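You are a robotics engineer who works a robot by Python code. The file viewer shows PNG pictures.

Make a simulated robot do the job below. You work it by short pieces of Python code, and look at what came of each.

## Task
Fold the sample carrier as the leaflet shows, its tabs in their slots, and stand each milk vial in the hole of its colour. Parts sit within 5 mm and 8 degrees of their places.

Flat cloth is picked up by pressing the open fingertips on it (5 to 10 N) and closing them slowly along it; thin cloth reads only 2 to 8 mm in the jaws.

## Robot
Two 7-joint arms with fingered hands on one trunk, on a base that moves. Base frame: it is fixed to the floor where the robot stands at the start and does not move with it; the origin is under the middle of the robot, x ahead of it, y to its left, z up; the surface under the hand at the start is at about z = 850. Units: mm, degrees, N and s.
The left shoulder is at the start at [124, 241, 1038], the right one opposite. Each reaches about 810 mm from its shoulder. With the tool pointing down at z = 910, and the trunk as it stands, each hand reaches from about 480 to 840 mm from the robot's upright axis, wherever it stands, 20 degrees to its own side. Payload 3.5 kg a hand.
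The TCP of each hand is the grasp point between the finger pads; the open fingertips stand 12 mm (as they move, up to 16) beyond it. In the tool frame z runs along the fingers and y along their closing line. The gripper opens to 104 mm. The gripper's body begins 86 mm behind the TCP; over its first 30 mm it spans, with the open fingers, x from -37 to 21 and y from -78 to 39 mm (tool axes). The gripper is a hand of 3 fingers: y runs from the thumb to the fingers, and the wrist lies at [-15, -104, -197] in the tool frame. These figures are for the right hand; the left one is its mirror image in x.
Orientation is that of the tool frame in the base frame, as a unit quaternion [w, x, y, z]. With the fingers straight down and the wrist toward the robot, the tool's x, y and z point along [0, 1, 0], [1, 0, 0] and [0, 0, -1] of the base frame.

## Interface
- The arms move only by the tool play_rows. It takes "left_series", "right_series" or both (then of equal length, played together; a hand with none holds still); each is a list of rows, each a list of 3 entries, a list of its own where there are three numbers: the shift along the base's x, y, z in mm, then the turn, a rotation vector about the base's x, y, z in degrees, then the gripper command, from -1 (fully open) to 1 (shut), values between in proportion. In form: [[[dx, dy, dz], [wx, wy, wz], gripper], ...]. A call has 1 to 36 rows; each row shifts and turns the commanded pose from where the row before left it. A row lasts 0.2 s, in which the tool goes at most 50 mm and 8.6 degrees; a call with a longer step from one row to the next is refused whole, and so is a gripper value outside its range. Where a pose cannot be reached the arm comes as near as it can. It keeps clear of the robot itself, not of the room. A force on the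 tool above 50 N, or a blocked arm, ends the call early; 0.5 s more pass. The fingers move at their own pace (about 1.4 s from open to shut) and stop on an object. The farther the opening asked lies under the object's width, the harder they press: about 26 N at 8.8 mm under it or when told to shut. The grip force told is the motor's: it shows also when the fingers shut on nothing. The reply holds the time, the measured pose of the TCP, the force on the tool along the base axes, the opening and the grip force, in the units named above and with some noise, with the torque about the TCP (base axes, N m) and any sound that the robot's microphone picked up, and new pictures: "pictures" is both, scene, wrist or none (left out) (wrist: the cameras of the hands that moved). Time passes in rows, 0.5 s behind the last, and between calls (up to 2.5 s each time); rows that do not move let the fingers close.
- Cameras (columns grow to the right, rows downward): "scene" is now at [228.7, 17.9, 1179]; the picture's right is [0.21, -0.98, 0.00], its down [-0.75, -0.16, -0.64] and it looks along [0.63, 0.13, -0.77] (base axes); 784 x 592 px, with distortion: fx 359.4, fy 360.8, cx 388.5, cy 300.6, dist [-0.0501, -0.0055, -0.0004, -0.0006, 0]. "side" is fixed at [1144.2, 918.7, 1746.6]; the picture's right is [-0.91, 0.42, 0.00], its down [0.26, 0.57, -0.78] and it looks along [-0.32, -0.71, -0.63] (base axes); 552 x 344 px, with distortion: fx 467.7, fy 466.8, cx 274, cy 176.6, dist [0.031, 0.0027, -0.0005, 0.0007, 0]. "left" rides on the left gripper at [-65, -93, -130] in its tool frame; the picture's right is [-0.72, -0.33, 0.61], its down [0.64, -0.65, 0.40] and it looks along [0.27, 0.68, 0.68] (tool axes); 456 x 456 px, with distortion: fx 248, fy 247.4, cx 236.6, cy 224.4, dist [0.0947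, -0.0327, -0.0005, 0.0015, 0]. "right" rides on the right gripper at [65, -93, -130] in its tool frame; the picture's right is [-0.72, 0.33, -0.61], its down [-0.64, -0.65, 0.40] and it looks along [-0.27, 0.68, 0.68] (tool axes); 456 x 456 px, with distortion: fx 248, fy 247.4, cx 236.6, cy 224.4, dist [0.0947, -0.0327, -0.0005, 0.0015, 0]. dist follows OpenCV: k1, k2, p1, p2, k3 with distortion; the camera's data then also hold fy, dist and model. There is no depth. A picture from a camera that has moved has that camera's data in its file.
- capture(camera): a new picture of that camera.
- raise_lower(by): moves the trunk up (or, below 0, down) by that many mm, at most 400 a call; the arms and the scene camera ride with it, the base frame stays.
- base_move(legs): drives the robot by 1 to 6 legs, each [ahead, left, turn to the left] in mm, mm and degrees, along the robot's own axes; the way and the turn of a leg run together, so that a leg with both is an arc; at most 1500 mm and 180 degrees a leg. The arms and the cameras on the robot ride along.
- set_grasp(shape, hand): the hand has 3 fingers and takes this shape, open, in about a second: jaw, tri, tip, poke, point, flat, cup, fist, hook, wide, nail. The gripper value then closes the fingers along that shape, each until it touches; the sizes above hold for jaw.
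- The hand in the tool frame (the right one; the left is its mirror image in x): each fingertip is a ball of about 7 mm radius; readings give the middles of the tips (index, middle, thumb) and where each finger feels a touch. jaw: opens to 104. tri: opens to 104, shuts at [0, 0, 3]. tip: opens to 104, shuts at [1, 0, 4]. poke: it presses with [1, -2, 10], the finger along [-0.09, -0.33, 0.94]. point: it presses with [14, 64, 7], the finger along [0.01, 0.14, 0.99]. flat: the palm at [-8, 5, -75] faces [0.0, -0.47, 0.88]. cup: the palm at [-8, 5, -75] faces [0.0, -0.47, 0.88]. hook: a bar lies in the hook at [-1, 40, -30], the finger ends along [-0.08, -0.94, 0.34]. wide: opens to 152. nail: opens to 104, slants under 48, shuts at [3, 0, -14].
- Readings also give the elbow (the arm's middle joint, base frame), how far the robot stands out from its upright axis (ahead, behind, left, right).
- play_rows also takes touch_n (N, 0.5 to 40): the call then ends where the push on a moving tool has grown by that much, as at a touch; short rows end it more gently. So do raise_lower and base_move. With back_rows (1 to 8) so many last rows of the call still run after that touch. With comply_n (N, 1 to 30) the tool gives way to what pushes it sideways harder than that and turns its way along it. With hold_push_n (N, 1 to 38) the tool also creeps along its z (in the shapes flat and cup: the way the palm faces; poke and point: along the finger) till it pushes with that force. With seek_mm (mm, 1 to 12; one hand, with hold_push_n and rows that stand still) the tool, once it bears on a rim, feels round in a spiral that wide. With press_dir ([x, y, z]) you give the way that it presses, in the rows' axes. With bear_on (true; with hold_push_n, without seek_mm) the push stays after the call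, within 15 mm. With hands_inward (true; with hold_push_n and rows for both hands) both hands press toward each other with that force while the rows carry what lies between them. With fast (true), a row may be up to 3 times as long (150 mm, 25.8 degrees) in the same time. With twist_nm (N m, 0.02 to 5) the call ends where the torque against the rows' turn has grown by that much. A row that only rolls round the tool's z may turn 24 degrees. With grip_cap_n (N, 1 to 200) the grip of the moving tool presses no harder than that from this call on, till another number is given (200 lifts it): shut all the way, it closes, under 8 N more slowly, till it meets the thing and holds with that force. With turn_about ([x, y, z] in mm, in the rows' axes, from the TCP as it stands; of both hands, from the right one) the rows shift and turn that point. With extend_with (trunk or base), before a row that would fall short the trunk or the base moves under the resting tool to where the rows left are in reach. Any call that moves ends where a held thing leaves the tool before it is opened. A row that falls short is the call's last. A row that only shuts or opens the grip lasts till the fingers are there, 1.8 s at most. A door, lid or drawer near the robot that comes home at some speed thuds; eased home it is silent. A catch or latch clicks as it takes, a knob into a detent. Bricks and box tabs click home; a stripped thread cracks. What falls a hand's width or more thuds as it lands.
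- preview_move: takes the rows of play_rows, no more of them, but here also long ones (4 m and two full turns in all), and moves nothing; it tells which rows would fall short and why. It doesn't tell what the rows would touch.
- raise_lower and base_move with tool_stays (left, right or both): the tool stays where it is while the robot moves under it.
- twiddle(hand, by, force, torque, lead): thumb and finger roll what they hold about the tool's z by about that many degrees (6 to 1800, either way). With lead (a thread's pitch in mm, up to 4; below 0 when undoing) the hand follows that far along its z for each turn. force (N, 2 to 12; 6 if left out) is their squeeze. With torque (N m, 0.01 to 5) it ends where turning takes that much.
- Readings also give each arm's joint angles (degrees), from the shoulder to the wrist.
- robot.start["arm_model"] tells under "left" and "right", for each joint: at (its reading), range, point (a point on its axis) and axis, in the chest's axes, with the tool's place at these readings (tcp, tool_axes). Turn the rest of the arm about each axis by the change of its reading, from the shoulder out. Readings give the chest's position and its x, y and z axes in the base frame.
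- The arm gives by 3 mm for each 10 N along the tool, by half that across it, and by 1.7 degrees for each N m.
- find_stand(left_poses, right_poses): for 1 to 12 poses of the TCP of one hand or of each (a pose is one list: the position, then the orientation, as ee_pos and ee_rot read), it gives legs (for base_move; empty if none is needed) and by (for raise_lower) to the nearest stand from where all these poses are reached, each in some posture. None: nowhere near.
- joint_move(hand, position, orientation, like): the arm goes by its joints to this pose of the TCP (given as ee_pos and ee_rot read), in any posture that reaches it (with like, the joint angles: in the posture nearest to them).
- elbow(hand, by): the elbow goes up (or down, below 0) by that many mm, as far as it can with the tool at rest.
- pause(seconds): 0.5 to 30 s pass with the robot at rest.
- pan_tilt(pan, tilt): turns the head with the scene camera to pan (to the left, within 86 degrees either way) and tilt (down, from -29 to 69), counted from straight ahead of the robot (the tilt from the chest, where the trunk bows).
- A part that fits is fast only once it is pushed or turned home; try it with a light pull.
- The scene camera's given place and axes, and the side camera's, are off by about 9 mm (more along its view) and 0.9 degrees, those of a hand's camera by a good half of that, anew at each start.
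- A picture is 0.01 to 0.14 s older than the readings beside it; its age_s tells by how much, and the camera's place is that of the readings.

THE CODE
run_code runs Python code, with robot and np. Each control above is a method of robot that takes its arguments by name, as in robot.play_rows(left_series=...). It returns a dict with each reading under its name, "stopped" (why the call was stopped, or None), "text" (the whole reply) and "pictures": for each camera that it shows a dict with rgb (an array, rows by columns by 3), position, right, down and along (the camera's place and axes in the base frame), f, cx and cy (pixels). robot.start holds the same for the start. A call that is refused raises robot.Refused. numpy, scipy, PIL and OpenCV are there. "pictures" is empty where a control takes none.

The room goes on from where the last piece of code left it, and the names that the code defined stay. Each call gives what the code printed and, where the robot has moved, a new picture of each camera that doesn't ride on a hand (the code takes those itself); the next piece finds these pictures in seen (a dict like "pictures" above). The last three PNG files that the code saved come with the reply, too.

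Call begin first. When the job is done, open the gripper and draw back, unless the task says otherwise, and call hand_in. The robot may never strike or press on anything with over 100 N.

Request:
begin()

```text
The code runs in /workdir/runs/start0.
t: 0.0
left_ee_pos: [513.0, 246.3, 1096.3]
left_ee_rot: [0.0, 0.707, 0.707, 0.001]
left_force: [-0.2, -0.2, 0.7]
left_wrist_torque: [0.04, -0.02, -0.02]
left_gripper_width: 103.8
left_finger_force: 0.1
left_shape: jaw
left_fingertips: [[-6.4, 57.5, 3.2], [10.6, 58.5, 3.8], [-0.2, -58.7, 1.3]]
left_joint angles: [117.6, 47.4, -48.8, 109.5, 79.3, -115.2, 53.3]
left_elbow: [338.6, 445.8, 1096.8]
right_ee_pos: [388.5, -128.9, 1042.3]
right_ee_rot: [0.0, 0.707, 0.707, 0.0]
right_force: [0.2, 0.1, 0.0]
right_wrist_torque: [0.01, -0.02, 0.0]
right_gripper_width: 103.5
right_finger_force: 0.1
right_shape: jaw
right_fingertips: [[6.3, 58.2, 3.1], [-10.9, 59.4, 4.7], [0.0, -59.1, 2.1]]
right_joint angles: [127.9, 35.4, -57.8, 135.2, 96.9, -115.2, 97.6]
right_elbow: [364.5, -396.7, 1147.4]
trunk travel left (down, up): [-138.0, 616.0]
robot x, y, heading: [-1.0, -4.8, 0.2]
stands out: [588.0, 240.0, 525.0, 468.0]
chest position: [105.5, 0.3, 1044.2]
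chest axes: [[0.9564, 0.0, -0.292], [0.0, 1.0, 0.0], [0.292, 0.0, 0.9564]]
head pan, tilt: [12.1, 50.0]
at 0 s; pictures: scene, side
```

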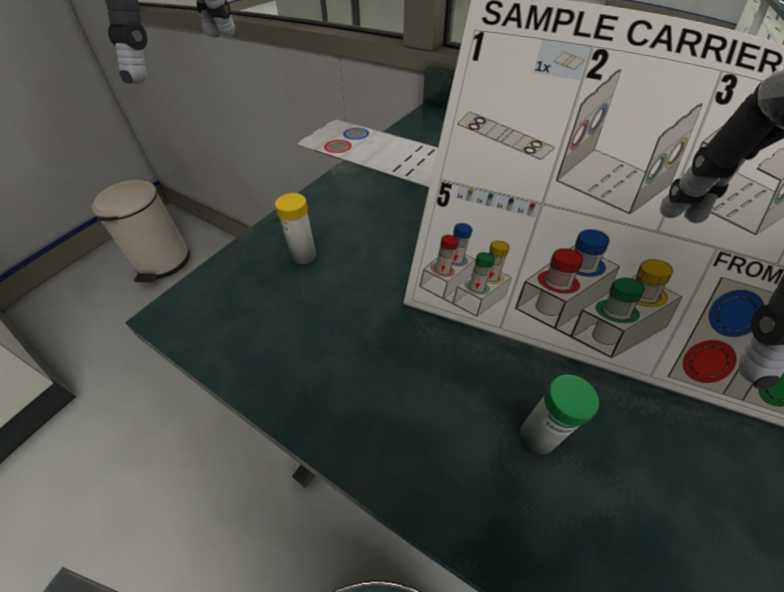

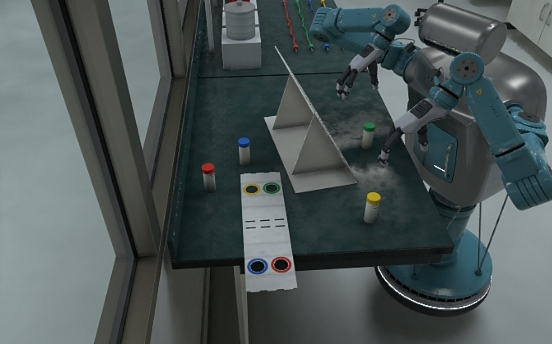

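```python
import numpy as np, cv2, json
from PIL import Image
print(robot.start.keys())
for k,v in robot.start.items():
    if k not in ('pictures','text'): print(k, v)
for k,v in robot.start['pictures'].items():
    print(k, {a:b for a,b in v.items() if a!='rgb'})
def save(img,name,s=1,box=None):
    a=img['rgb'] if isinstance(img,dict) else img
    a=np.asarray(a)
    if box: a=a[box[1]:box[3],box[0]:box[2]]
    a=cv2.resize(a,None,fx=s,fy=s,interpolation=cv2.INTER_CUBIC)
    Image.fromarray(a).save(name)
save(robot.start['pictures']['side'],'side.png',3)
r=robot.capture(camera='right'); print(r.keys()); print(r['text'])
save(r['pictures']['right'],'r.png',2)
r=robot.capture(camera='left')
save(r['pictures']['left'],'l.png',2)
```

```text
dict_keys(['stopped', 'text', 't', 'left_ee_pos', 'left_ee_rot', 'left_force', 'left_wrist_torque', 'left_gripper_width', 'left_finger_force', 'left_shape', 'left_fingertips', 'left_joint angles', 'left_elbow', 'right_ee_pos', 'right_ee_rot', 'right_force', 'right_wrist_torque', 'right_gripper_width', 'right_finger_force', 'right_shape', 'right_fingertips', 'right_joint angles', 'right_elbow', 'trunk travel left (down, up)', 'robot x, y, heading', 'stands out', 'chest position', 'chest axes', 'head pan, tilt', 'pictures', 'arm_model'])
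stopped None
t 0.0
left_ee_pos [513.0, 246.3, 1096.3]
left_ee_rot [0.0, 0.707, 0.707, 0.001]
left_force [-0.2, -0.2, 0.7]
left_wrist_torque [0.04, -0.02, -0.02]
left_gripper_width 103.8
left_finger_force 0.1
left_shape jaw
left_fingertips [[-6.4, 57.5, 3.2], [10.6, 58.5, 3.8], [-0.2, -58.7, 1.3]]
left_joint angles [117.6, 47.4, -48.8, 109.5, 79.3, -115.2, 53.3]
left_elbow [338.6, 445.8, 1096.8]
right_ee_pos [388.5, -128.9, 1042.3]
right_ee_rot [0.0, 0.707, 0.707, 0.0]
right_force [0.2, 0.1, 0.0]
right_wrist_torque [0.01, -0.02, 0.0]
right_gripper_width 103.5
right_finger_force 0.1
right_shape jaw
right_fingertips [[6.3, 58.2, 3.1], [-10.9, 59.4, 4.7], [0.0, -59.1, 2.1]]
right_joint angles [127.9, 35.4, -57.8, 135.2, 96.9, -115.2, 97.6]
right_elbow [364.5, -396.7, 1147.4]
trunk travel left (down, up) [-138.0, 616.0]
robot x, y, heading [-1.0, -4.8, 0.2]
stands out [588.0, 240.0, 525.0, 468.0]
chest position [105.5, 0.3, 1044.2]
chest axes [[0.9564, 0.0, -0.292], [0.0, 1.0, 0.0], [0.292, 0.0, 0.9564]]
head pan, tilt [12.1, 50.0]
arm_model {'left': {'at': [117.64, 47.44, -48.78, 109.51, 79.32, -115.17, 53.28], 'range': [[-66.0, 170.0], [-23.0, 147.0], [-147.0, 147.0], [2.0, 144.0], [-164.0, 164.0], [-115.0, 115.0], [-172.0, 172.0]], 'point': [[20.0, 173.5, 0.0], [20.0, 240.5, 0.0], [74.2, 307.2, 28.4], [206.0, 448.1, 118.8], [221.7, 398.5, 196.6], [216.9, 261.1, 326.8], [261.3, 261.1, 294.5]], 'axis': [[0.0, -1.0, 0.0], [-0.464, 0.0, 0.8859], [-0.5991, -0.7366, -0.3138], [0.779, -0.4457, -0.4411], [0.0257, 0.7255, -0.6877], [-0.4713, -0.5979, -0.6484], [-0.8088, -0.0001, 0.588]], 'slides': [False, False, False, False, False, False, False], 'tcp': [374.4, 246.1, 168.7], 'tool_axes': [[0.0, 1.0, 0.0], [0.9564, 0.0, 0.2921], [0.2921, 0.0001, -0.9564]]}, 'right': {'at': [127.94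, 35.38, -57.82, 135.17, 96.9, -115.17, 97.61], 'range': [[-66.0, 170.0], [-23.0, 147.0], [-147.0, 147.0], [2.0, 144.0], [-164.0, 164.0], [-115.0, 115.0], [-172.0, 172.0]], 'point': [[20.0, -173.5, 0.0], [20.0, -240.5, 0.0], [78.2, -292.9, 45.4], [215.6, -395.3, 171.9], [192.9, -313.0, 210.4], [114.5, -143.2, 239.4], [158.9, -143.2, 207.0]], 'axis': [[0.0, -1.0, 0.0], [0.6148, 0.0, -0.7887], [0.6431, -0.5789, 0.5013], [-0.7635, -0.4343, 0.4779], [-0.4145, 0.8971, 0.153], [0.5833, 0.1329, 0.8013], [0.8085, -0.0001, -0.5885]], 'slides': [False, False, False, False, False, False, False], 'tcp': [271.9, -128.2, 81.1], 'tool_axes': [[-0.0001, 1.0, -0.0004], [0.9566, 0.0002, 0.2915], [0.2915, -0.0003, -0.9566]]}}
scene {'position': array([ 228.7,   17.9, 1179. ]), 'right': array([ 0.2094, -0.9778,  0.    ]), 'down': array([-0.7488, -0.1604, -0.6432]), 'along': array([ 0.6289,  0.1347, -0.7657]), 'f': 359.4, 'cx': 388.5, 'cy': 300.6, 'fy': 360.8, 'dist': array([-0.0501, -0.0055, -0.0004, -0.0006,  0.    ]), 'model': 'radial', 'age_s': 0.02}
right {'position': array([ 295.2,  -63.1, 1172.8]), 'right': array([ 0.3273, -0.7177,  0.6147]), 'down': array([-0.6522, -0.6423, -0.4027]), 'along': array([ 0.6838, -0.269 , -0.6782]), 'f': 248.0, 'cx': 236.6, 'cy': 224.4, 'fy': 247.4, 'dist': array([ 0.0947, -0.0327, -0.0005,  0.0015,  0.    ]), 'model': 'radial', 'age_s': 0.022}
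left {'position': array([ 418.7,  180.9, 1225.5]), 'right': array([-0.327 , -0.7177, -0.6148]), 'down': array([-0.6518,  0.6423, -0.4032]), 'along': array([ 0.6843,  0.2689, -0.6778]), 'f': 248.0, 'cx': 236.6, 'cy': 224.4, 'fy': 247.4, 'dist': array([ 0.0947, -0.0327, -0.0005,  0.0015,  0.    ]), 'model': 'radial', 'age_s': 0.031}
side {'position': array([1144.2,  918.7, 1746.6]), 'right': array([-0.9093,  0.4161,  0.    ]), 'down': array([ 0.2619,  0.5723, -0.7771]), 'along': array([-0.3234, -0.7067, -0.6293]), 'f': 467.7, 'cx': 274.0, 'cy': 176.6, 'fy': 466.8, 'dist': array([ 0.031 ,  0.0027, -0.0005,  0.0007,  0.    ]), 'model': 'radial', 'age_s': 0.039}
dict_keys(['stopped', 'text', 'taken', 'pictures'])
taken
at 0 s; pictures: side.png, r.png, l.png
```

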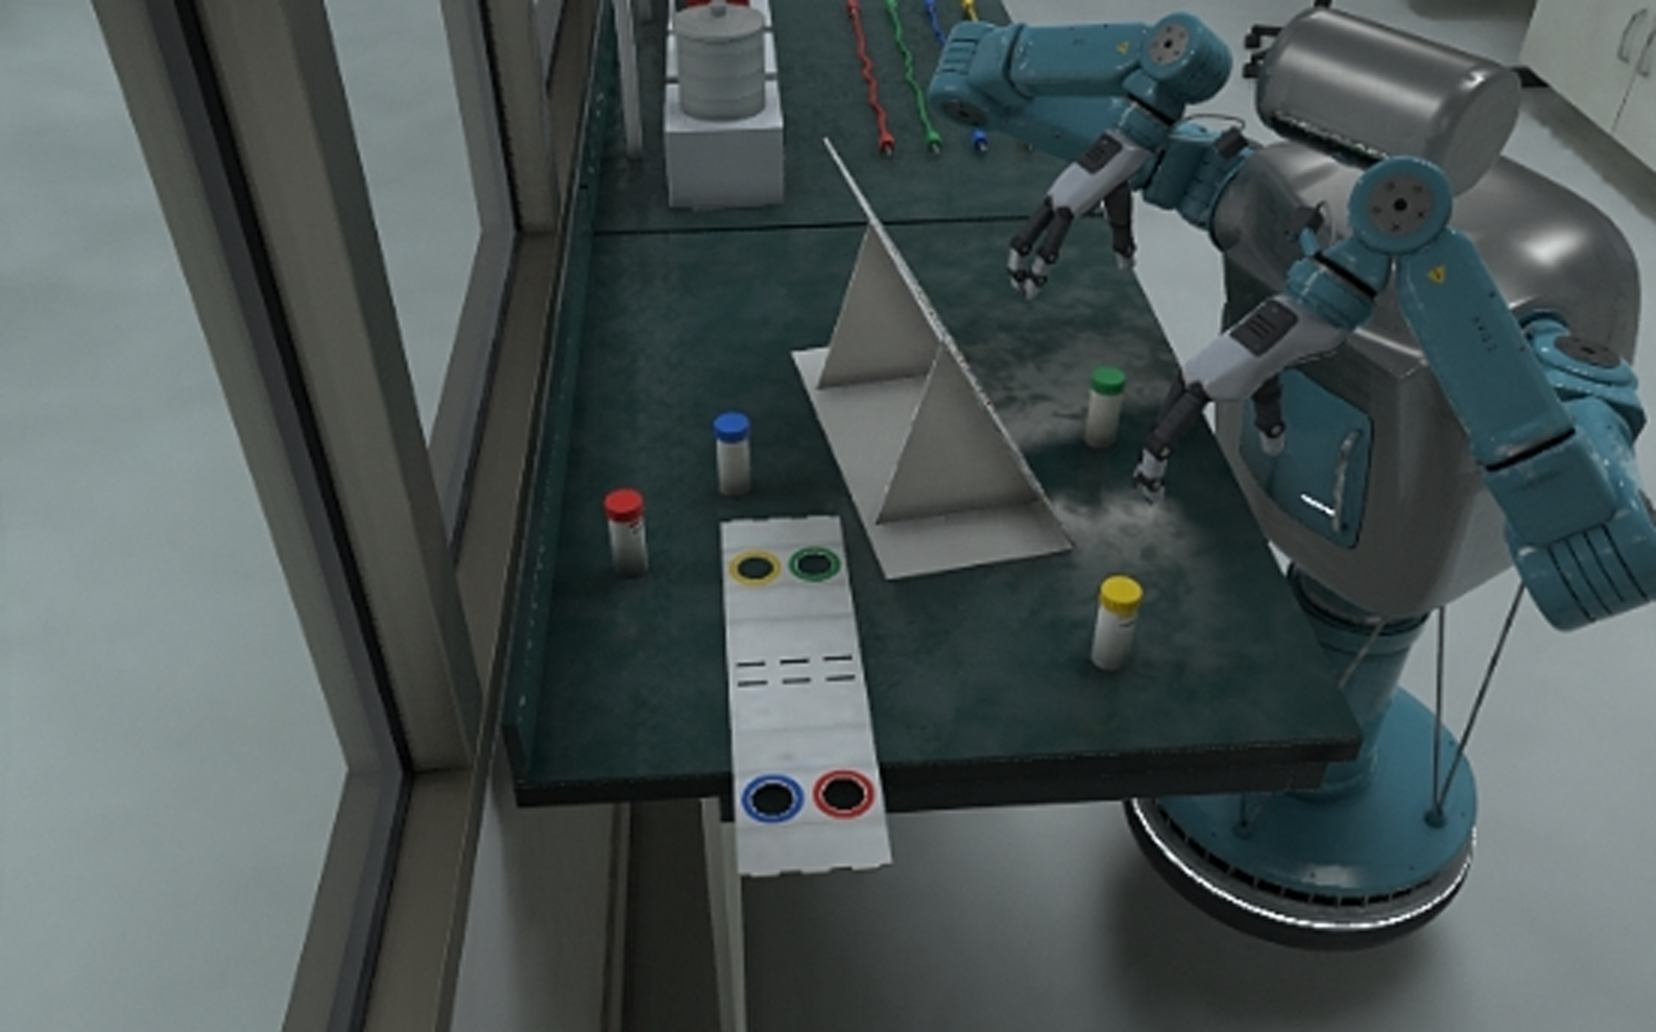

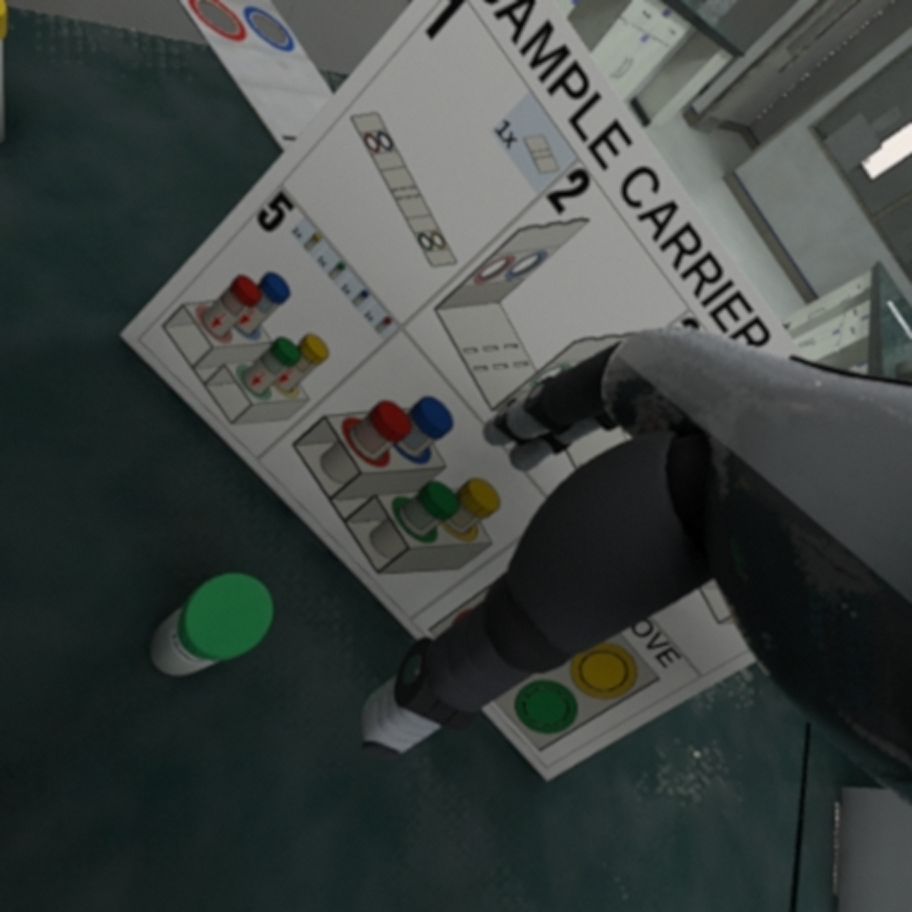

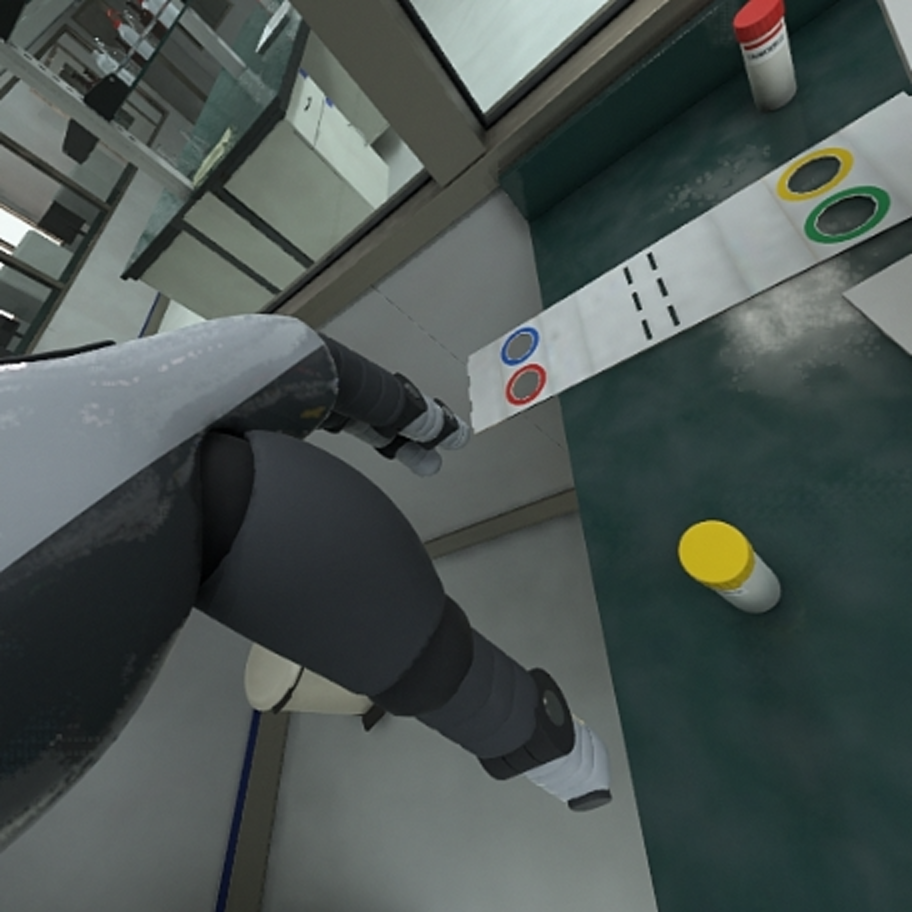

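```python
from scipy.spatial.transform import Rotation as Rot
def undist(cam,uv):
    K=np.array([[cam['f'],0,cam['cx']],[0,cam.get('fy',cam['f']),cam['cy']],[0,0,1]])
    p=cv2.undistortPoints(np.array(uv,float).reshape(-1,1,2),K,np.array(cam['dist'],float)).reshape(-1,2)
    return p
def ray(cam,uv):
    p=undist(cam,uv)[0]
    d=np.array(cam['right'])*p[0]+np.array(cam['down'])*p[1]+np.array(cam['along'])
    return np.array(cam['position'],float),d/np.linalg.norm(d)
def onz(cam,uv,z):
    o,d=ray(cam,uv); return o+d*(z-o[2])/d[2]
def proj(cam,P):
    P=np.array(P,float).reshape(-1,3)-cam['position']
    R=np.array([cam['right'],cam['down'],cam['along']])
    K=np.array([[cam['f'],0,cam['cx']],[0,cam.get('fy',cam['f']),cam['cy']],[0,0,1]])
    q=P@R.T
    uv,_=cv2.projectPoints(q,np.zeros(3),np.zeros(3),K,np.array(cam['dist'],float))
    return uv.reshape(-1,2)
def tri(obs):
    A=np.zeros((3,3));b=np.zeros(3)
    for cam,uv in obs:
        o,d=ray(cam,uv);M=np.eye(3)-np.outer(d,d);A+=M;b+=M@o
    P=np.linalg.solve(A,b)
    res=[np.linalg.norm(np.cross(P-ray(c,u)[0],ray(c,u)[1])) for c,u in obs]
    return P,np.round(res,1)
np.set_printoptions(precision=1,suppress=True)
S0=robot.start['pictures']
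sc,sd=S0['scene'],S0['side']
print('table corner',tri([(sc,(127,322)),(sd,(1360/3,742/3))]))
print('yellow top',tri([(sc,(291,203)),(sd,(1121/3,590/3))]))
print('green top',tri([(sc,(573,397)),(sd,(1107/3,377/3))]))
print('leaflet bl',tri([(sc,(404,303)),(sd,(1072/3,548/3))]))
print('blue ring',tri([(sc,(356,133)),(sd,(772/3,798/3))]))
print('red ring',tri([(sc,(338,146)),(sd,(843/3,793/3))]))
for n,uv in dict(red=(630,565),blue=(735,485),c1=(722,522),c2=(839,517),c3=(891,862),c4=(739,875),lb1=(888,578),lb2=(791,352),t1=(524,785),t2=(595,232),t3=(1108,215)).items():
    print(n,onz(sd,np.array(uv)/3,850))
r=robot.pan_tilt(pan=-15,tilt=35)
save(r['pictures']['scene'],'s.png',2)
```

```text
table corner (array([396.6, 365.7, 856.2]), array([4.7, 4.7]))
yellow top (array([533.7, 196.9, 944.5]), array([3.4, 3.4]))
green top (array([359. , -84.5, 949. ]), array([0.5, 0.5]))
leaflet bl (array([482.6,  56.6, 867.7]), array([2.4, 2.4]))
blue ring (array([872.7, 221.8, 866. ]), array([3.7, 3.7]))
red ring (array([818.3, 240.4, 865.3]), array([3.8, 3.8]))
red [ 878.3 -116.6  850. ]
blue [ 735.7 -195.   850. ]
c1 [ 771.1 -142.3  850. ]
c2 [658.8 -99.9 850. ]
c3 [806.9 311.6 850. ]
c4 [920.  273.6 850. ]
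lb1 [656.1   6.5 850. ]
lb2 [ 575.6 -413.4  850. ]
t1 [1047.7  115.   850. ]
t2 [ 696.1 -809.7  850. ]
t3 [  28.  -559.2  850. ]
at 1 s; pictures: scene, side, s.png
```

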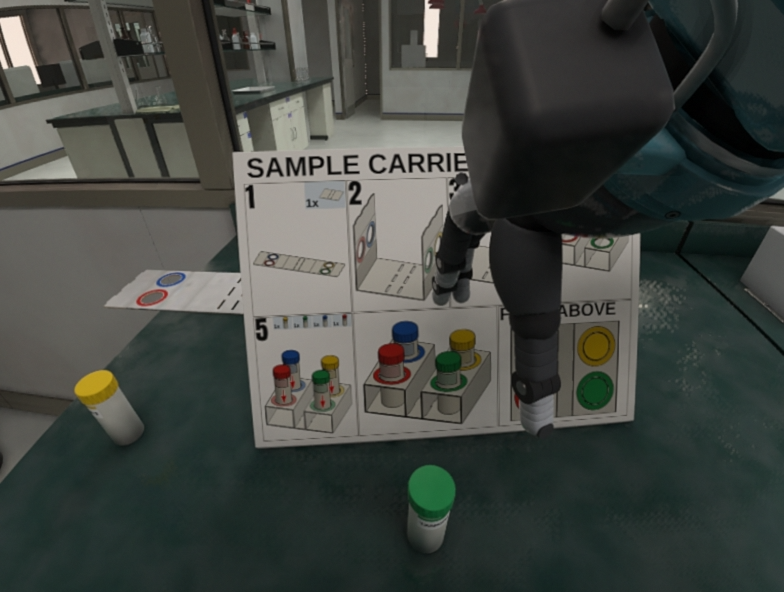

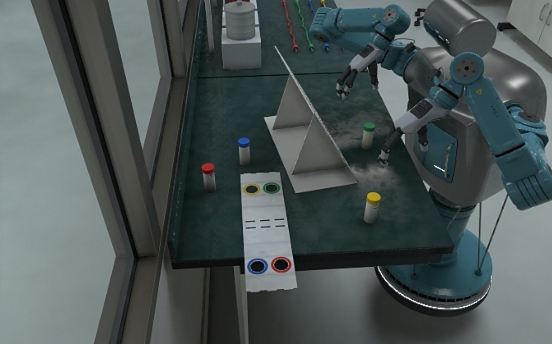

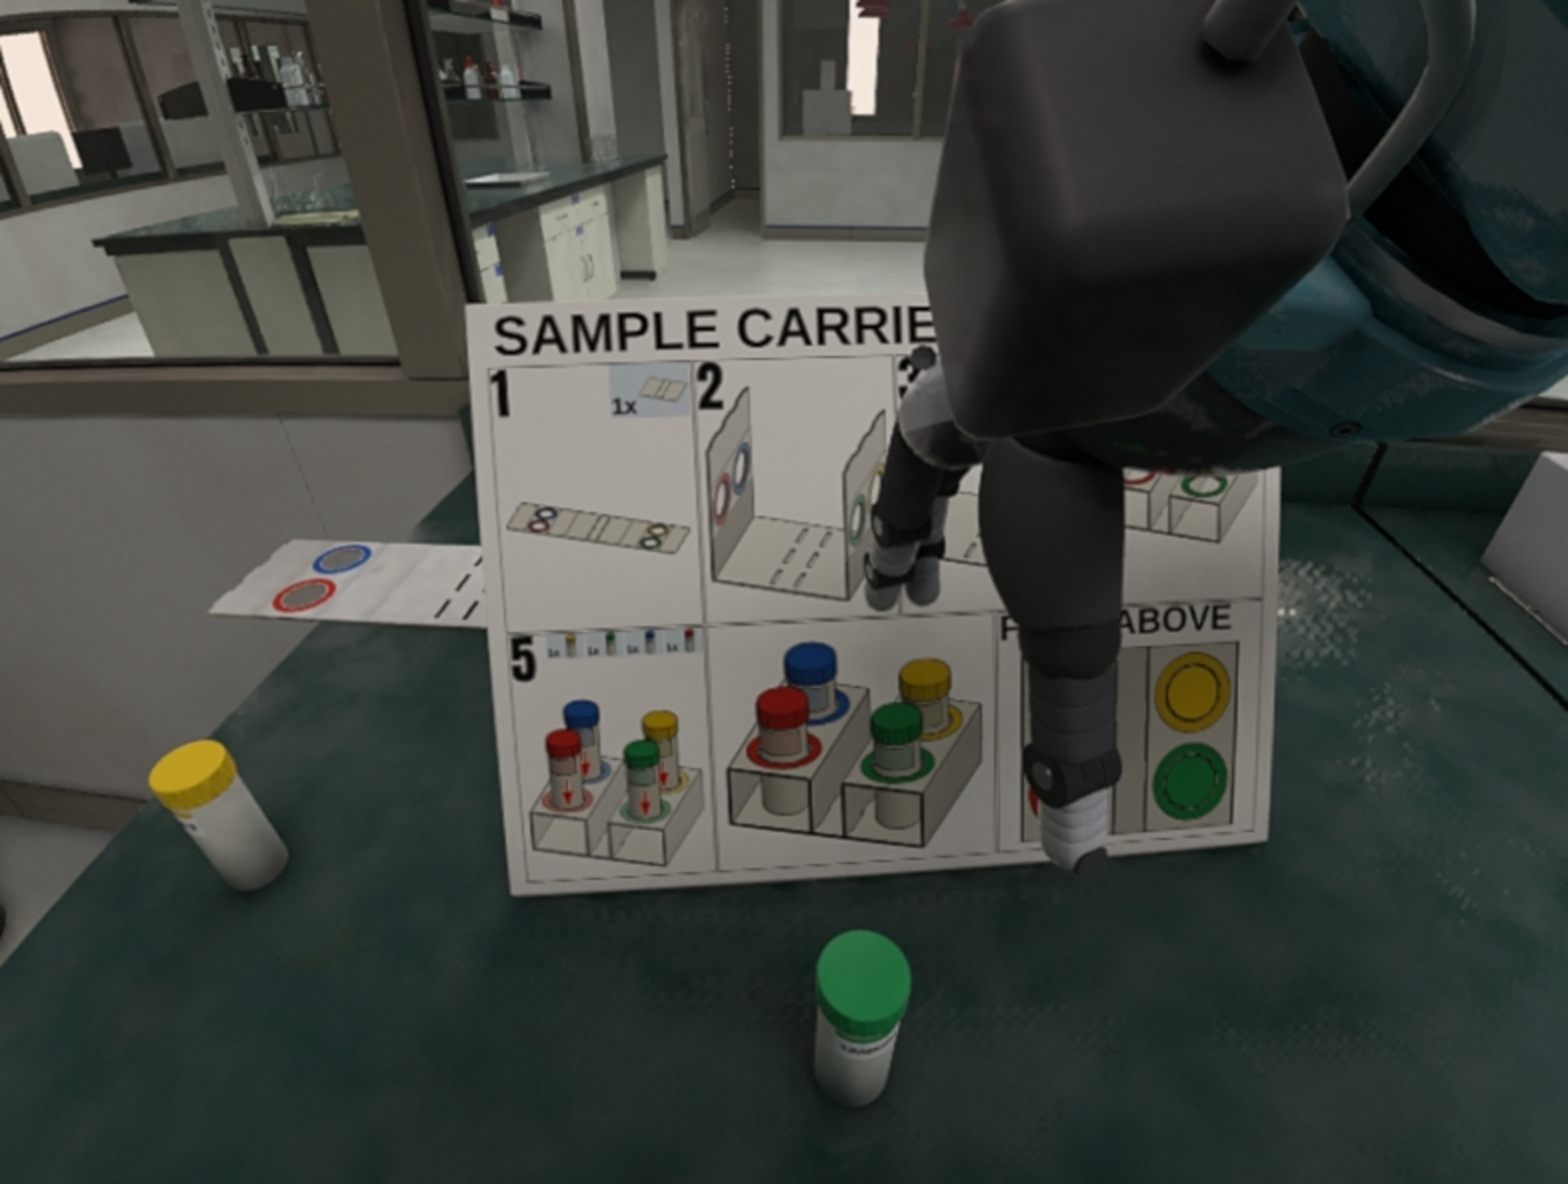

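```python
ST=dict(robot.start)
GR={'left':-1.0,'right':-1.0}
def upd(r):
    for k,v in r.items():
        if k not in('pictures',): ST[k]=v
    return r
def q2R(q): return Rot.from_quat([q[1],q[2],q[3],q[0]]).as_matrix()
def R2q(R):
    q=Rot.from_matrix(R).as_quat(); return [float(q[3]),float(q[0]),float(q[1]),float(q[2])]
def pose(h): return np.array(ST[h+'_ee_pos'],float),q2R(ST[h+'_ee_rot'])
def brief(r,hs=('left','right')):
    s='t=%.0f stop=%s'%(r.get('t',0),r.get('stopped'))
    for h in hs:
        s+='\n  %s p=%s F=%s w=%.1f gf=%.1f'%(h,np.array(r[h+'_ee_pos']),np.array(r[h+'_force']),r[h+'_gripper_width'],r[h+'_finger_force'])
    for line in r['text'].split('\n'):
        if any(k in line for k in('sound','touch','short','note','feel')): s+='\n  # '+line
    print(s)
def mkrows(p0,R0,p1,R1,g,step=40,astep=7,n=None):
    dp=np.array(p1,float)-p0; w=Rot.from_matrix(R1@R0.T).as_rotvec(degrees=True)
    if n is None: n=max(1,int(np.ceil(max(np.linalg.norm(dp)/step,np.linalg.norm(w)/astep))))
    return [[(dp/n).tolist(),(w/n).tolist(),float(g)] for _ in range(n)]
def play(h,rows,**kw):
    r=None
    for i in range(0,len(rows),36):
        r=upd(robot.play_rows(**{h+'_series':rows[i:i+36]},**kw))
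        if r['stopped']: break
    return r
def go(h,p=None,R=None,g=None,step=40,astep=7,quiet=False,**kw):
    p0,R0=pose(h)
    if p is None:p=p0
    if R is None:R=R0
    if g is not None: GR[h]=g
    r=play(h,mkrows(p0,R0,p,R,GR[h],step,astep),**kw)
    if not quiet: brief(r,(h,))
    return r
def rel(h,d,w=(0,0,0),g=None,step=40,astep=7,quiet=False,**kw):
    if g is not None: GR[h]=g
    r=play(h,mkrows(np.zeros(3),np.eye(3),d,Rot.from_rotvec(w,degrees=True).as_matrix(),GR[h],step,astep),**kw)
    if not quiet: brief(r,(h,))
    return r
def cap(c):
    return robot.capture(camera=c)['pictures'][c]
r=rel('right',[-20,0,130])
r=rel('right',[-40,-250,0])
print(r['text'])
s1=cap('scene')
save(s1,'s.png',3,(220,130,680,460))
```

```text
t=3 stop=None
  right p=[ 369.3 -128.9 1171.7] F=[-0.4 -0.4 -0.1] w=103.5 gf=0.1
t=4 stop=None
  right p=[ 342.3 -305.4 1172.9] F=[-0.2 -0.5  0.7] w=103.5 gf=0.0
  # right hand out of reach, approached as far as the arm can: row 6 (row 6: joint 1, 6 at its end (1 is at the shoulder); short by 37.0 mm and 0.0 degrees)
t: 4.2
left_ee_pos: [512.8, 246.2, 1096.5]
left_ee_rot: [0.0, 0.707, 0.707, 0.001]
left_force: [-0.4, 0.4, -0.4]
left_wrist_torque: [0.03, 0.0, -0.02]
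left_gripper_width: 103.8
left_finger_force: 0.0
left_shape: jaw
left_fingertips: [[-6.4, 57.5, 3.2], [10.6, 58.5, 3.8], [-0.2, -58.7, 1.3]]
left_joint angles: [117.6, 47.5, -48.8, 109.5, 79.3, -115.1, 53.3]
left_elbow: [338.6, 445.8, 1096.8]
right_ee_pos: [342.3, -305.4, 1172.9]
right_ee_rot: [-0.002, 0.705, 0.709, 0.002]
right_force: [-0.2, -0.5, 0.7]
right_wrist_torque: [-0.03, 0.02, 0.0]
right_gripper_width: 103.5
right_finger_force: 0.0
right_shape: jaw
right_fingertips: [[6.3, 58.2, 3.1], [-10.9, 59.4, 4.7], [0.0, -59.1, 2.1]]
right_joint angles: [168.9, 67.3, -78.9, 115.3, 115.5, -115.4, 55.0]
right_elbow: [187.6, -507.5, 1165.2]
right hand out of reach, approached as far as the arm can: row 6 (row 6: joint 1, 6 at its end (1 is at the shoulder); short by 37.0 mm and 0.0 degrees)
right joints allow a turn about the tool's z of: [0.0, -110.0]
trunk travel left (down, up): [-138.0, 616.0]
robot x, y, heading: [-1.0, -4.8, 0.2]
stands out: [588.0, 240.0, 525.0, 576.0]
chest position: [105.3, 0.2, 1044.4]
chest axes: [[0.9565, 0.0, -0.2917], [0.0, 1.0, 0.0001], [0.2917, -0.0001, 0.9565]]
head pan, tilt: [-15.0, 35.1]
at 4 s; pictures: scene, side, s.png
```

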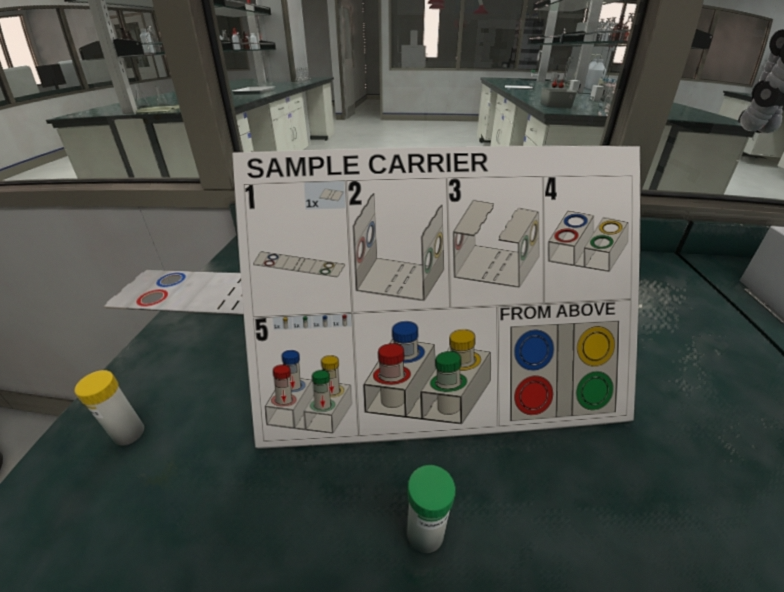

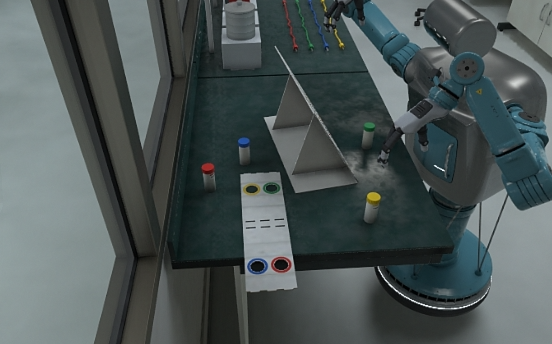

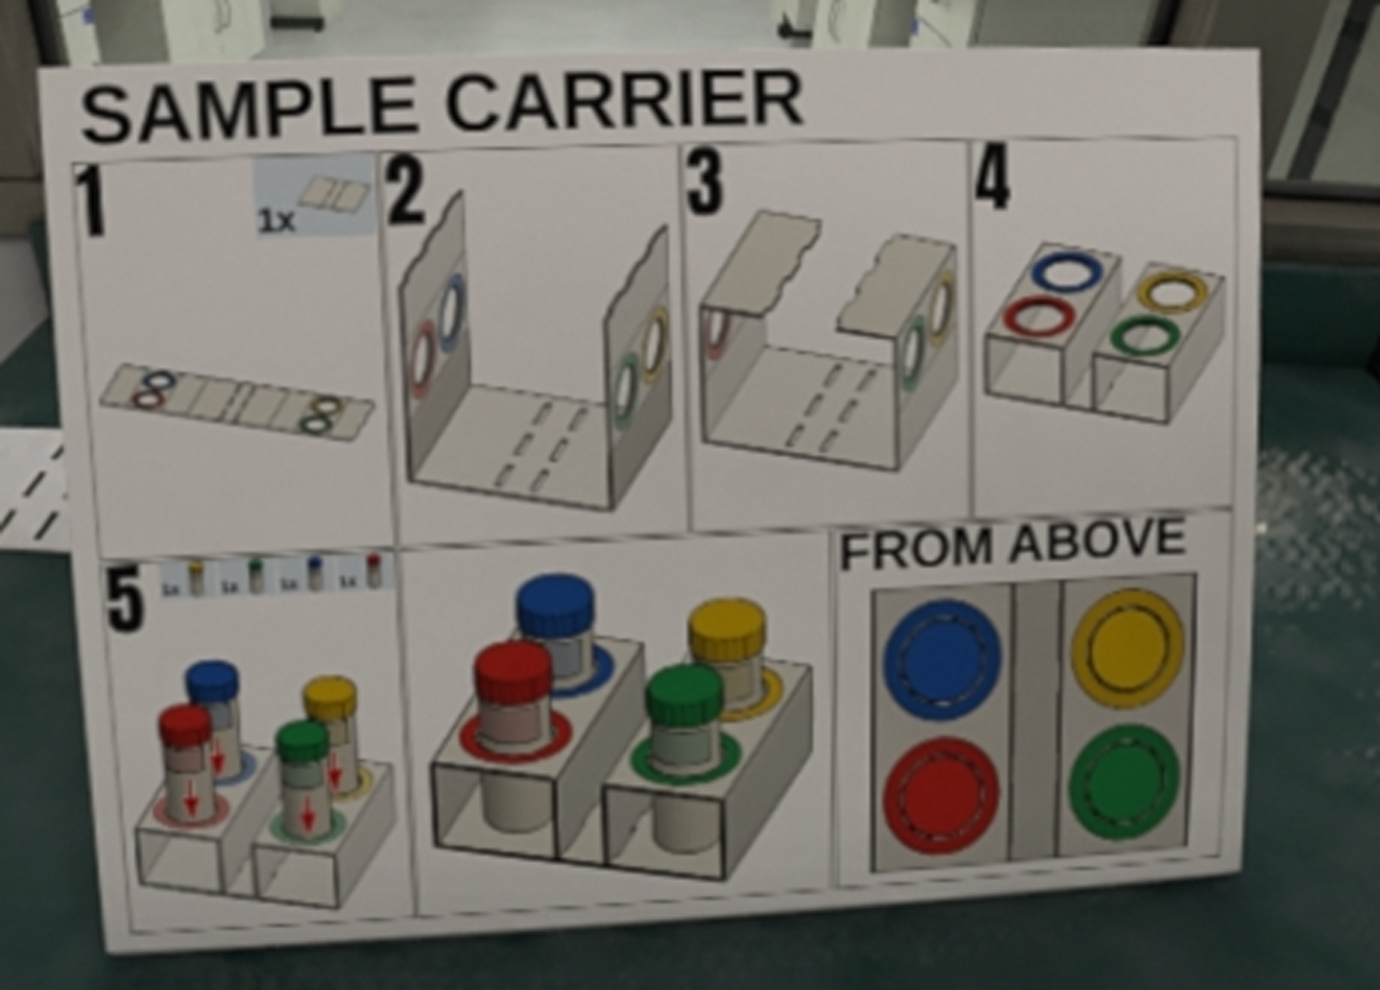

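```python
LEAF=s1
r=upd(robot.raise_lower(by=200)); print(r['text'])
r=upd(robot.pan_tilt(pan=75,tilt=45)); sA=r['pictures']['scene']; save(sA,'a.png',1.5)
r=upd(robot.pan_tilt(pan=35,tilt=68)); sB=r['pictures']['scene']; save(sB,'b.png',1.5)
r=upd(robot.pan_tilt(pan=0,tilt=45)); sC=r['pictures']['scene']; save(sC,'c.png',2)
print({k:v for k,v in sC.items() if k!='rgb'})
```

```text
t: 7.2
left_ee_pos: [512.8, 247.2, 1295.0]
left_ee_rot: [-0.001, 0.706, 0.708, -0.001]
left_force: [0.0, 0.6, -0.9]
left_wrist_torque: [-0.04, 0.04, -0.02]
left_gripper_width: 103.8
left_finger_force: 0.0
left_shape: jaw
left_fingertips: [[-6.4, 57.5, 3.2], [10.6, 58.5, 3.8], [-0.2, -58.7, 1.3]]
left_joint angles: [100.1, 37.8, -43.2, 95.1, 64.6, -115.3, 41.0]
left_elbow: [305.7, 409.3, 1283.1]
right_ee_pos: [342.1, -306.3, 1370.1]
right_ee_rot: [-0.002, 0.707, 0.708, -0.001]
right_force: [0.0, -0.3, -0.4]
right_wrist_torque: [-0.01, 0.02, -0.01]
right_gripper_width: 103.5
right_finger_force: 0.0
right_shape: jaw
right_fingertips: [[6.3, 58.2, 3.1], [-10.9, 59.4, 4.7], [0.0, -59.1, 2.1]]
right_joint angles: [138.4, 62.2, -66.8, 109.2, 102.9, -115.4, 50.5]
right_elbow: [169.3, -496.0, 1358.7]
trunk travel left (down, up): [-338.0, 416.0]
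robot x, y, heading: [-0.9, -4.8, 0.2]
stands out: [589.0, 240.0, 488.0, 567.0]
chest position: [36.3, 1.0, 1243.5]
chest axes: [[0.9949, 0.0, -0.1004], [0.0, 1.0, 0.0], [0.1004, 0.0, 0.9949]]
head pan, tilt: [-15.0, 35.1]
{'position': array([ 146.7,   -0. , 1391. ]), 'right': array([-0., -1.,  0.]), 'down': array([-0.7,  0. , -0.7]), 'along': array([ 0.7, -0. , -0.7]), 'f': 359.4, 'cx': 388.5, 'cy': 300.6, 'fy': 360.8, 'dist': array([-0.1, -0. , -0. , -0. ,  0. ]), 'model': 'radial', 'age_s': 0.025}
at 12 s; pictures: scene, side, a.png, b.png, c.png
```

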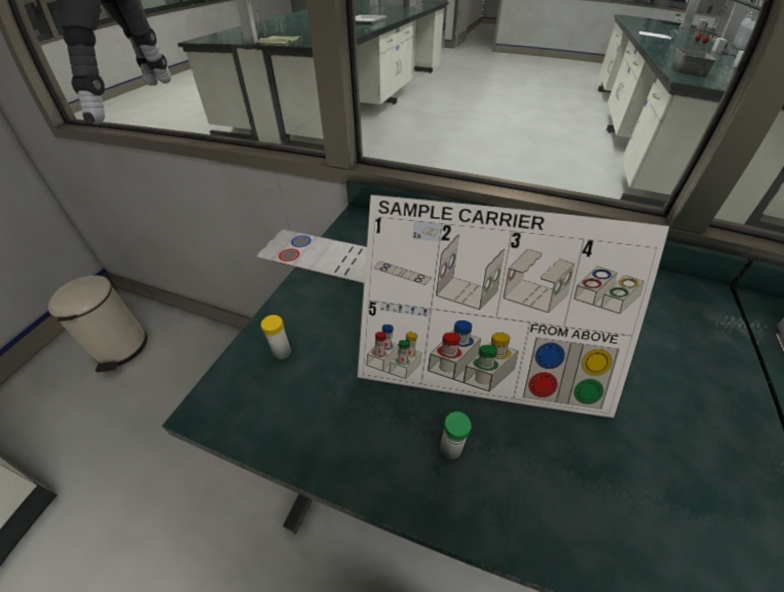

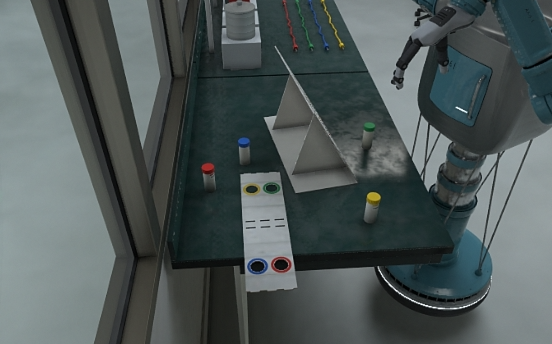

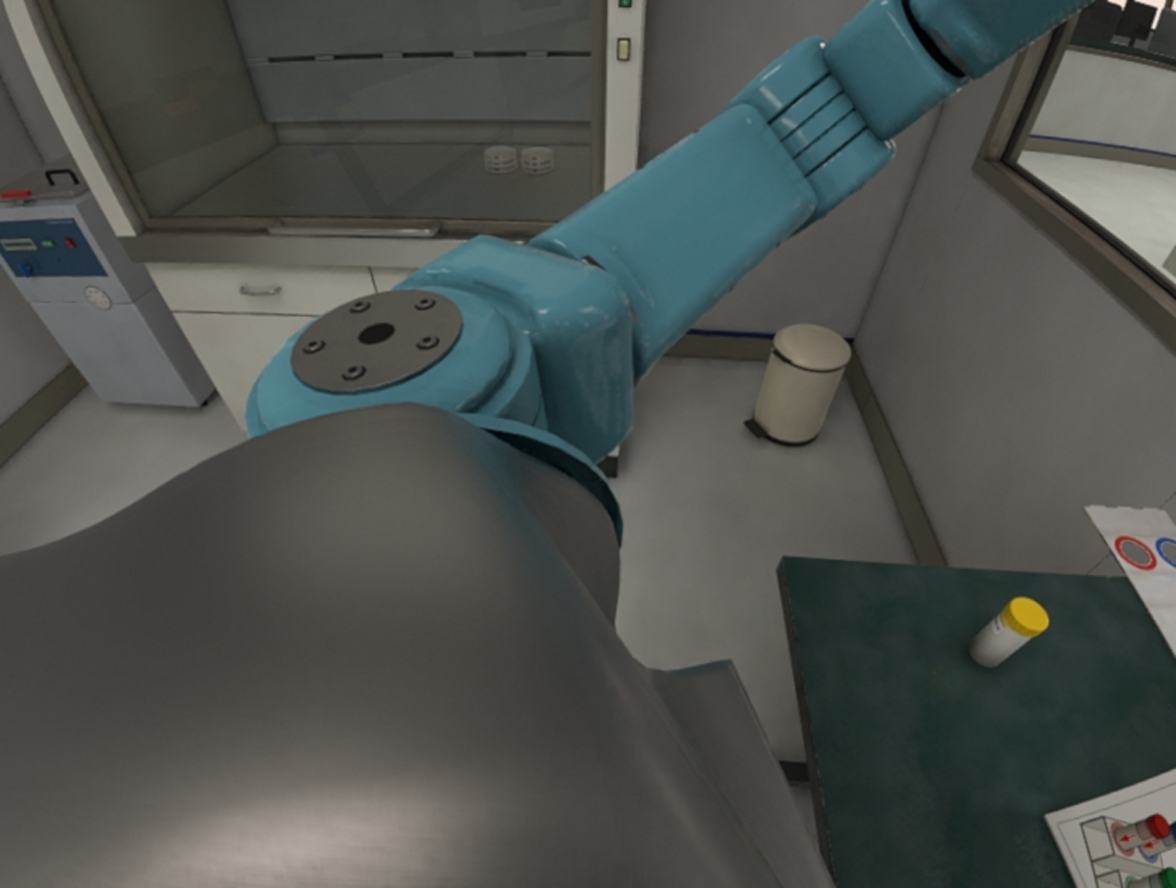

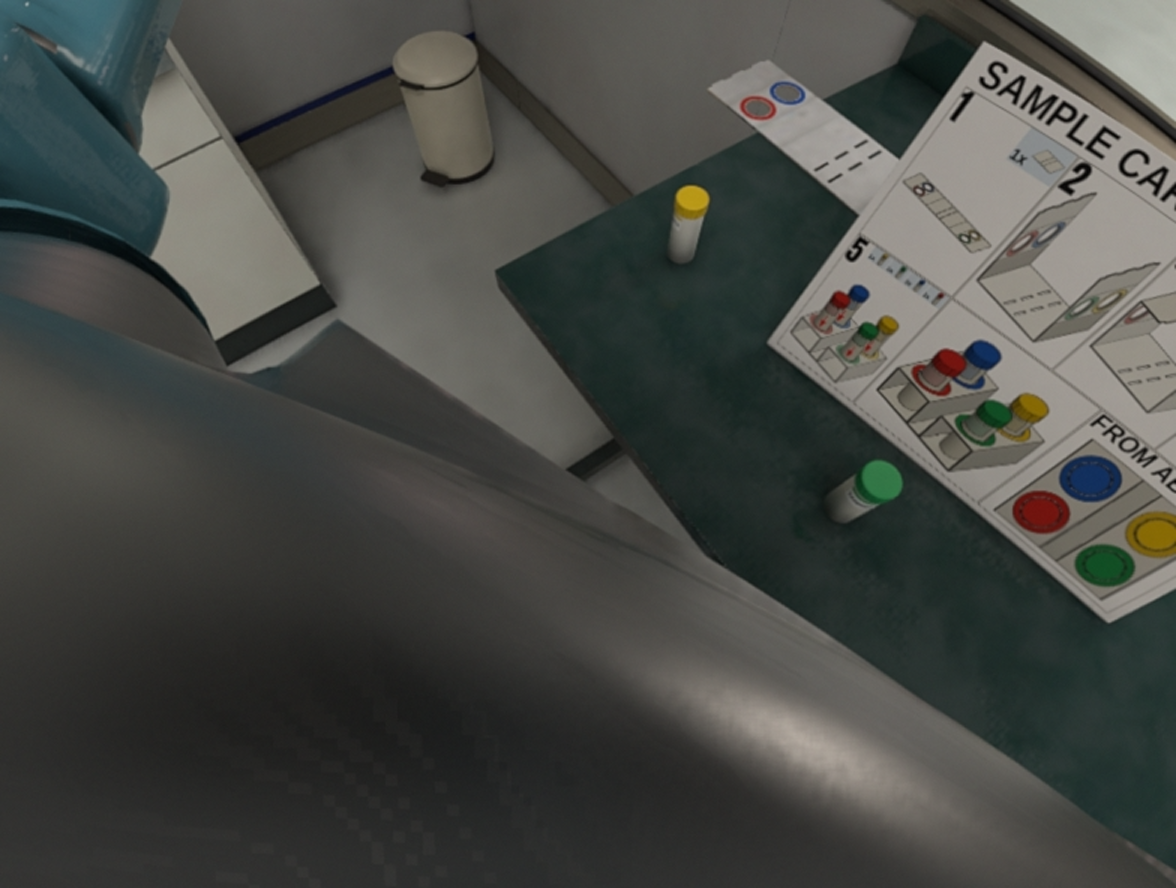

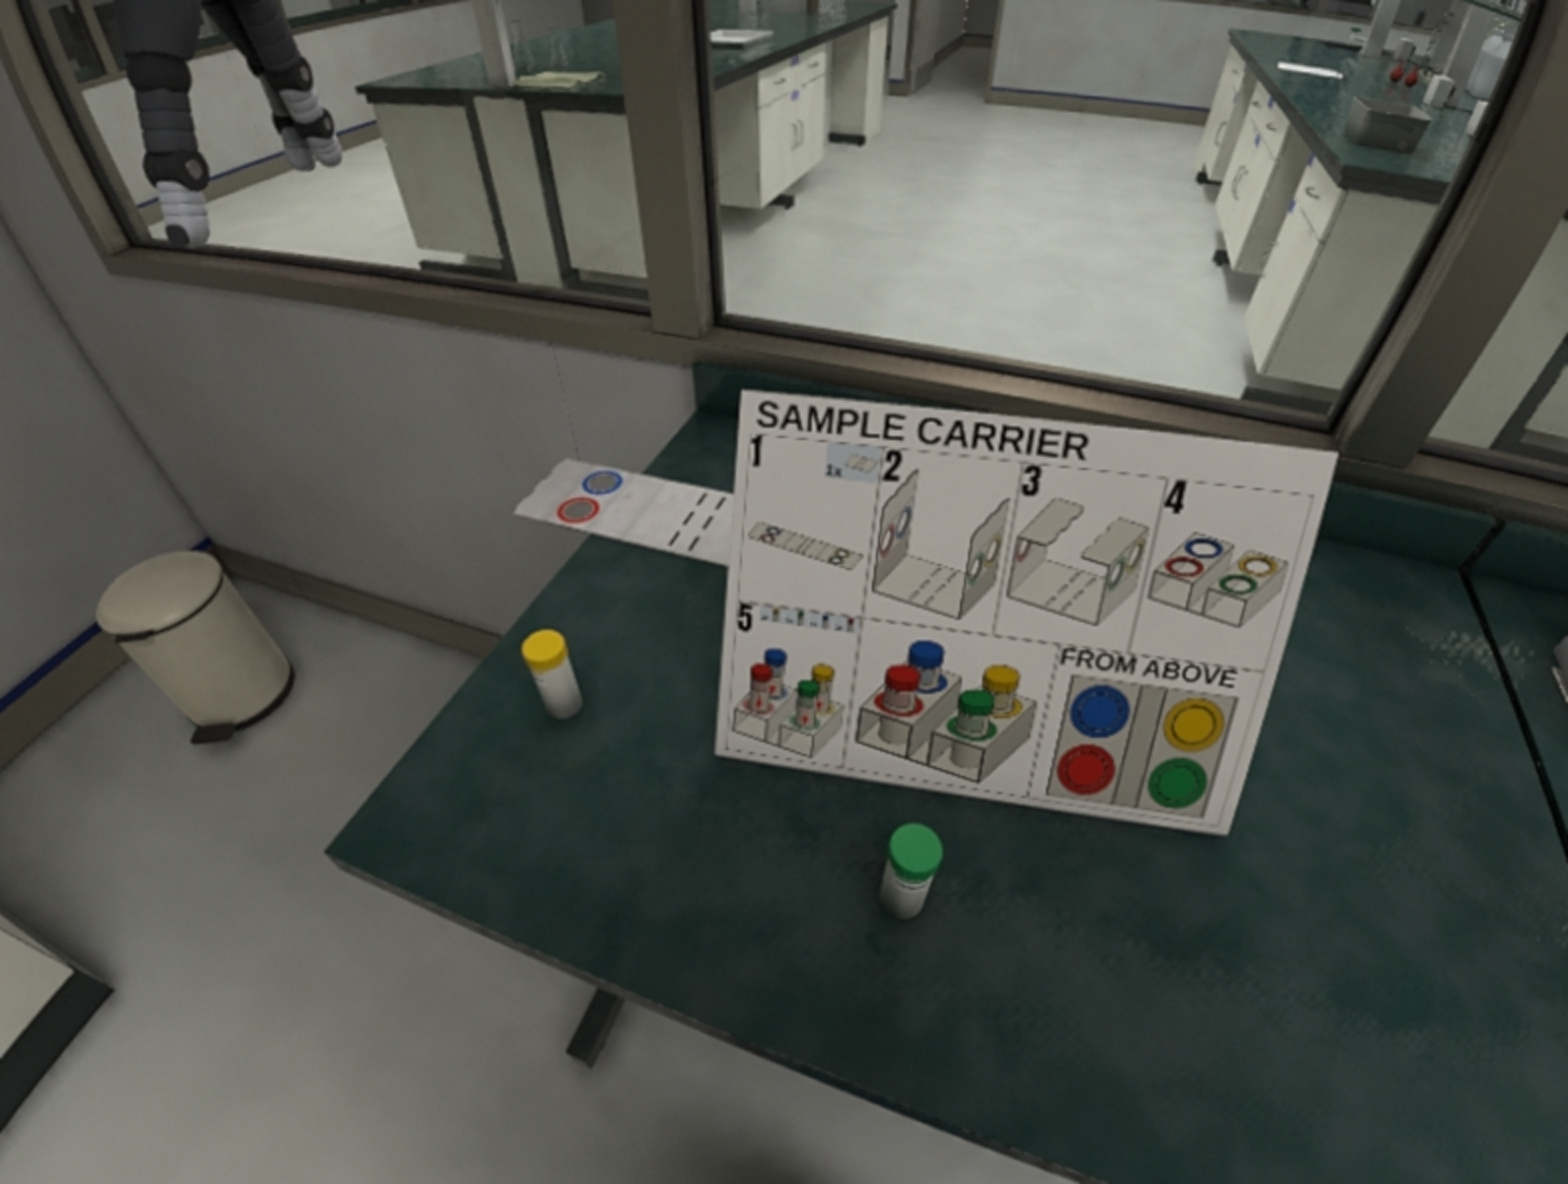

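```python
np.set_printoptions(precision=1,suppress=True)
def h(c,uv,s): return (c,np.array(uv,float)/s)
P={}
P['corner']=tri([(sc,(127,322)),h(sC,(326,851),2),h(sB,(495,272),1.5),h(sA,(783,557),1.5)])
P['leafBL']=tri([(sc,(404,303)),h(sC,(715,753),2),h(sB,(768,342),1.5),h(LEAF,(255.3,447.5),1)])
P['leafBR']=tri([h(sC,(1228,834),2),h(sB,(1109,622),1.5),h(LEAF,(633.5,420.5),1)])
P['leafTL']=tri([h(sC,(742,390),2),h(sB,(984,43),1.5),h(LEAF,(233,153),1)])
P['leafTR']=tri([h(sC,(1338,452),2),h(LEAF,(639.5,146),1)])
P['yellowtop']=tri([(sc,(291,203)),h(sC,(544,644),2),h(sB,(691,197),1.5),h(LEAF,(95,384),1)])
P['greentop']=tri([(sc,(573,397)),h(sC,(916,848),2),h(sB,(882,480),1.5),h(LEAF,(432,487),1)])
P['bluering']=tri([(sc,(356,133)),h(sC,(602,482),2),h(sB,(787,93),1.5),h(LEAF,(171,279),1)])
for k,v in P.items(): print(k,v)
print('hood corner',onz(*h(sC,(113,992),2),0),onz(*h(sB,(336,305),1.5),0),onz(*h(sB,(226,364),1.5),0))
print('foot',onz(*h(sC,(580,1058),2),0),onz(*h(sC,(610,1000),2),0))
print('bin',onz(*h(sC,(213,738),2),0),'room corner',onz(*h(sC,(215,580),2),0),'wall',onz(*h(sC,(480,660),2),0))
print('hood left',onz(*h(sA,(200,408),1.5),0), 'hood top front',onz(*h(sA,(120,240),1.5),850),onz(*h(sA,(500,240),1.5),850))
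print('table edge',onz(*h(sC,(1080,1180),2),850),onz(*h(sC,(326,851),2),850),onz(*h(sC,(697,410),2),850))
```

```text
corner (array([407.4, 374.8, 842.4]), array([1.4, 4.9, 0.8, 3.2]))
leafBL (array([496.2,  56.5, 853.6]), array([0. , 2.4, 4.2, 3.4]))
leafBR (array([ 399.9, -343.4,  882.2]), array([4.6, 5. , 3.5]))
leafTL (array([ 645.2,   28.6, 1119.3]), array([2.3, 2.5, 0.6]))
leafTR (array([ 554.7, -387.7, 1125.9]), array([1.1, 1.1]))
yellowtop (array([556.1, 205.3, 929. ]), array([1. , 4.4, 4.2, 3. ]))
greentop (array([365.2, -90.1, 940.3]), array([1.3, 2.4, 4.5, 3.3]))
bluering (array([900.2, 226.4, 853. ]), array([2.1, 3.8, 4.1, 2.1]))
hood corner [ 507.5 1238.4    0. ] [ 518.  1258.8    0. ] [ 175.3 1385.7    0. ]
foot [439.7 335.1   0. ] [533.2 297.6   0. ]
bin [1077.8 1337.1    0. ] room corner [1621.6 1639.1    0. ] wall [1324.   756.5    0. ]
hood left [-1007.2  2067.1     0. ] hood top front [-722.  1638.6  850. ] [ 210.6 1332.7  850. ]
table edge [ 191.2 -184.4  850. ] [402.8 363.8 850. ] [1077.6  115.9  850. ]
at 12 s; pictures: none, as the robot has not moved
```

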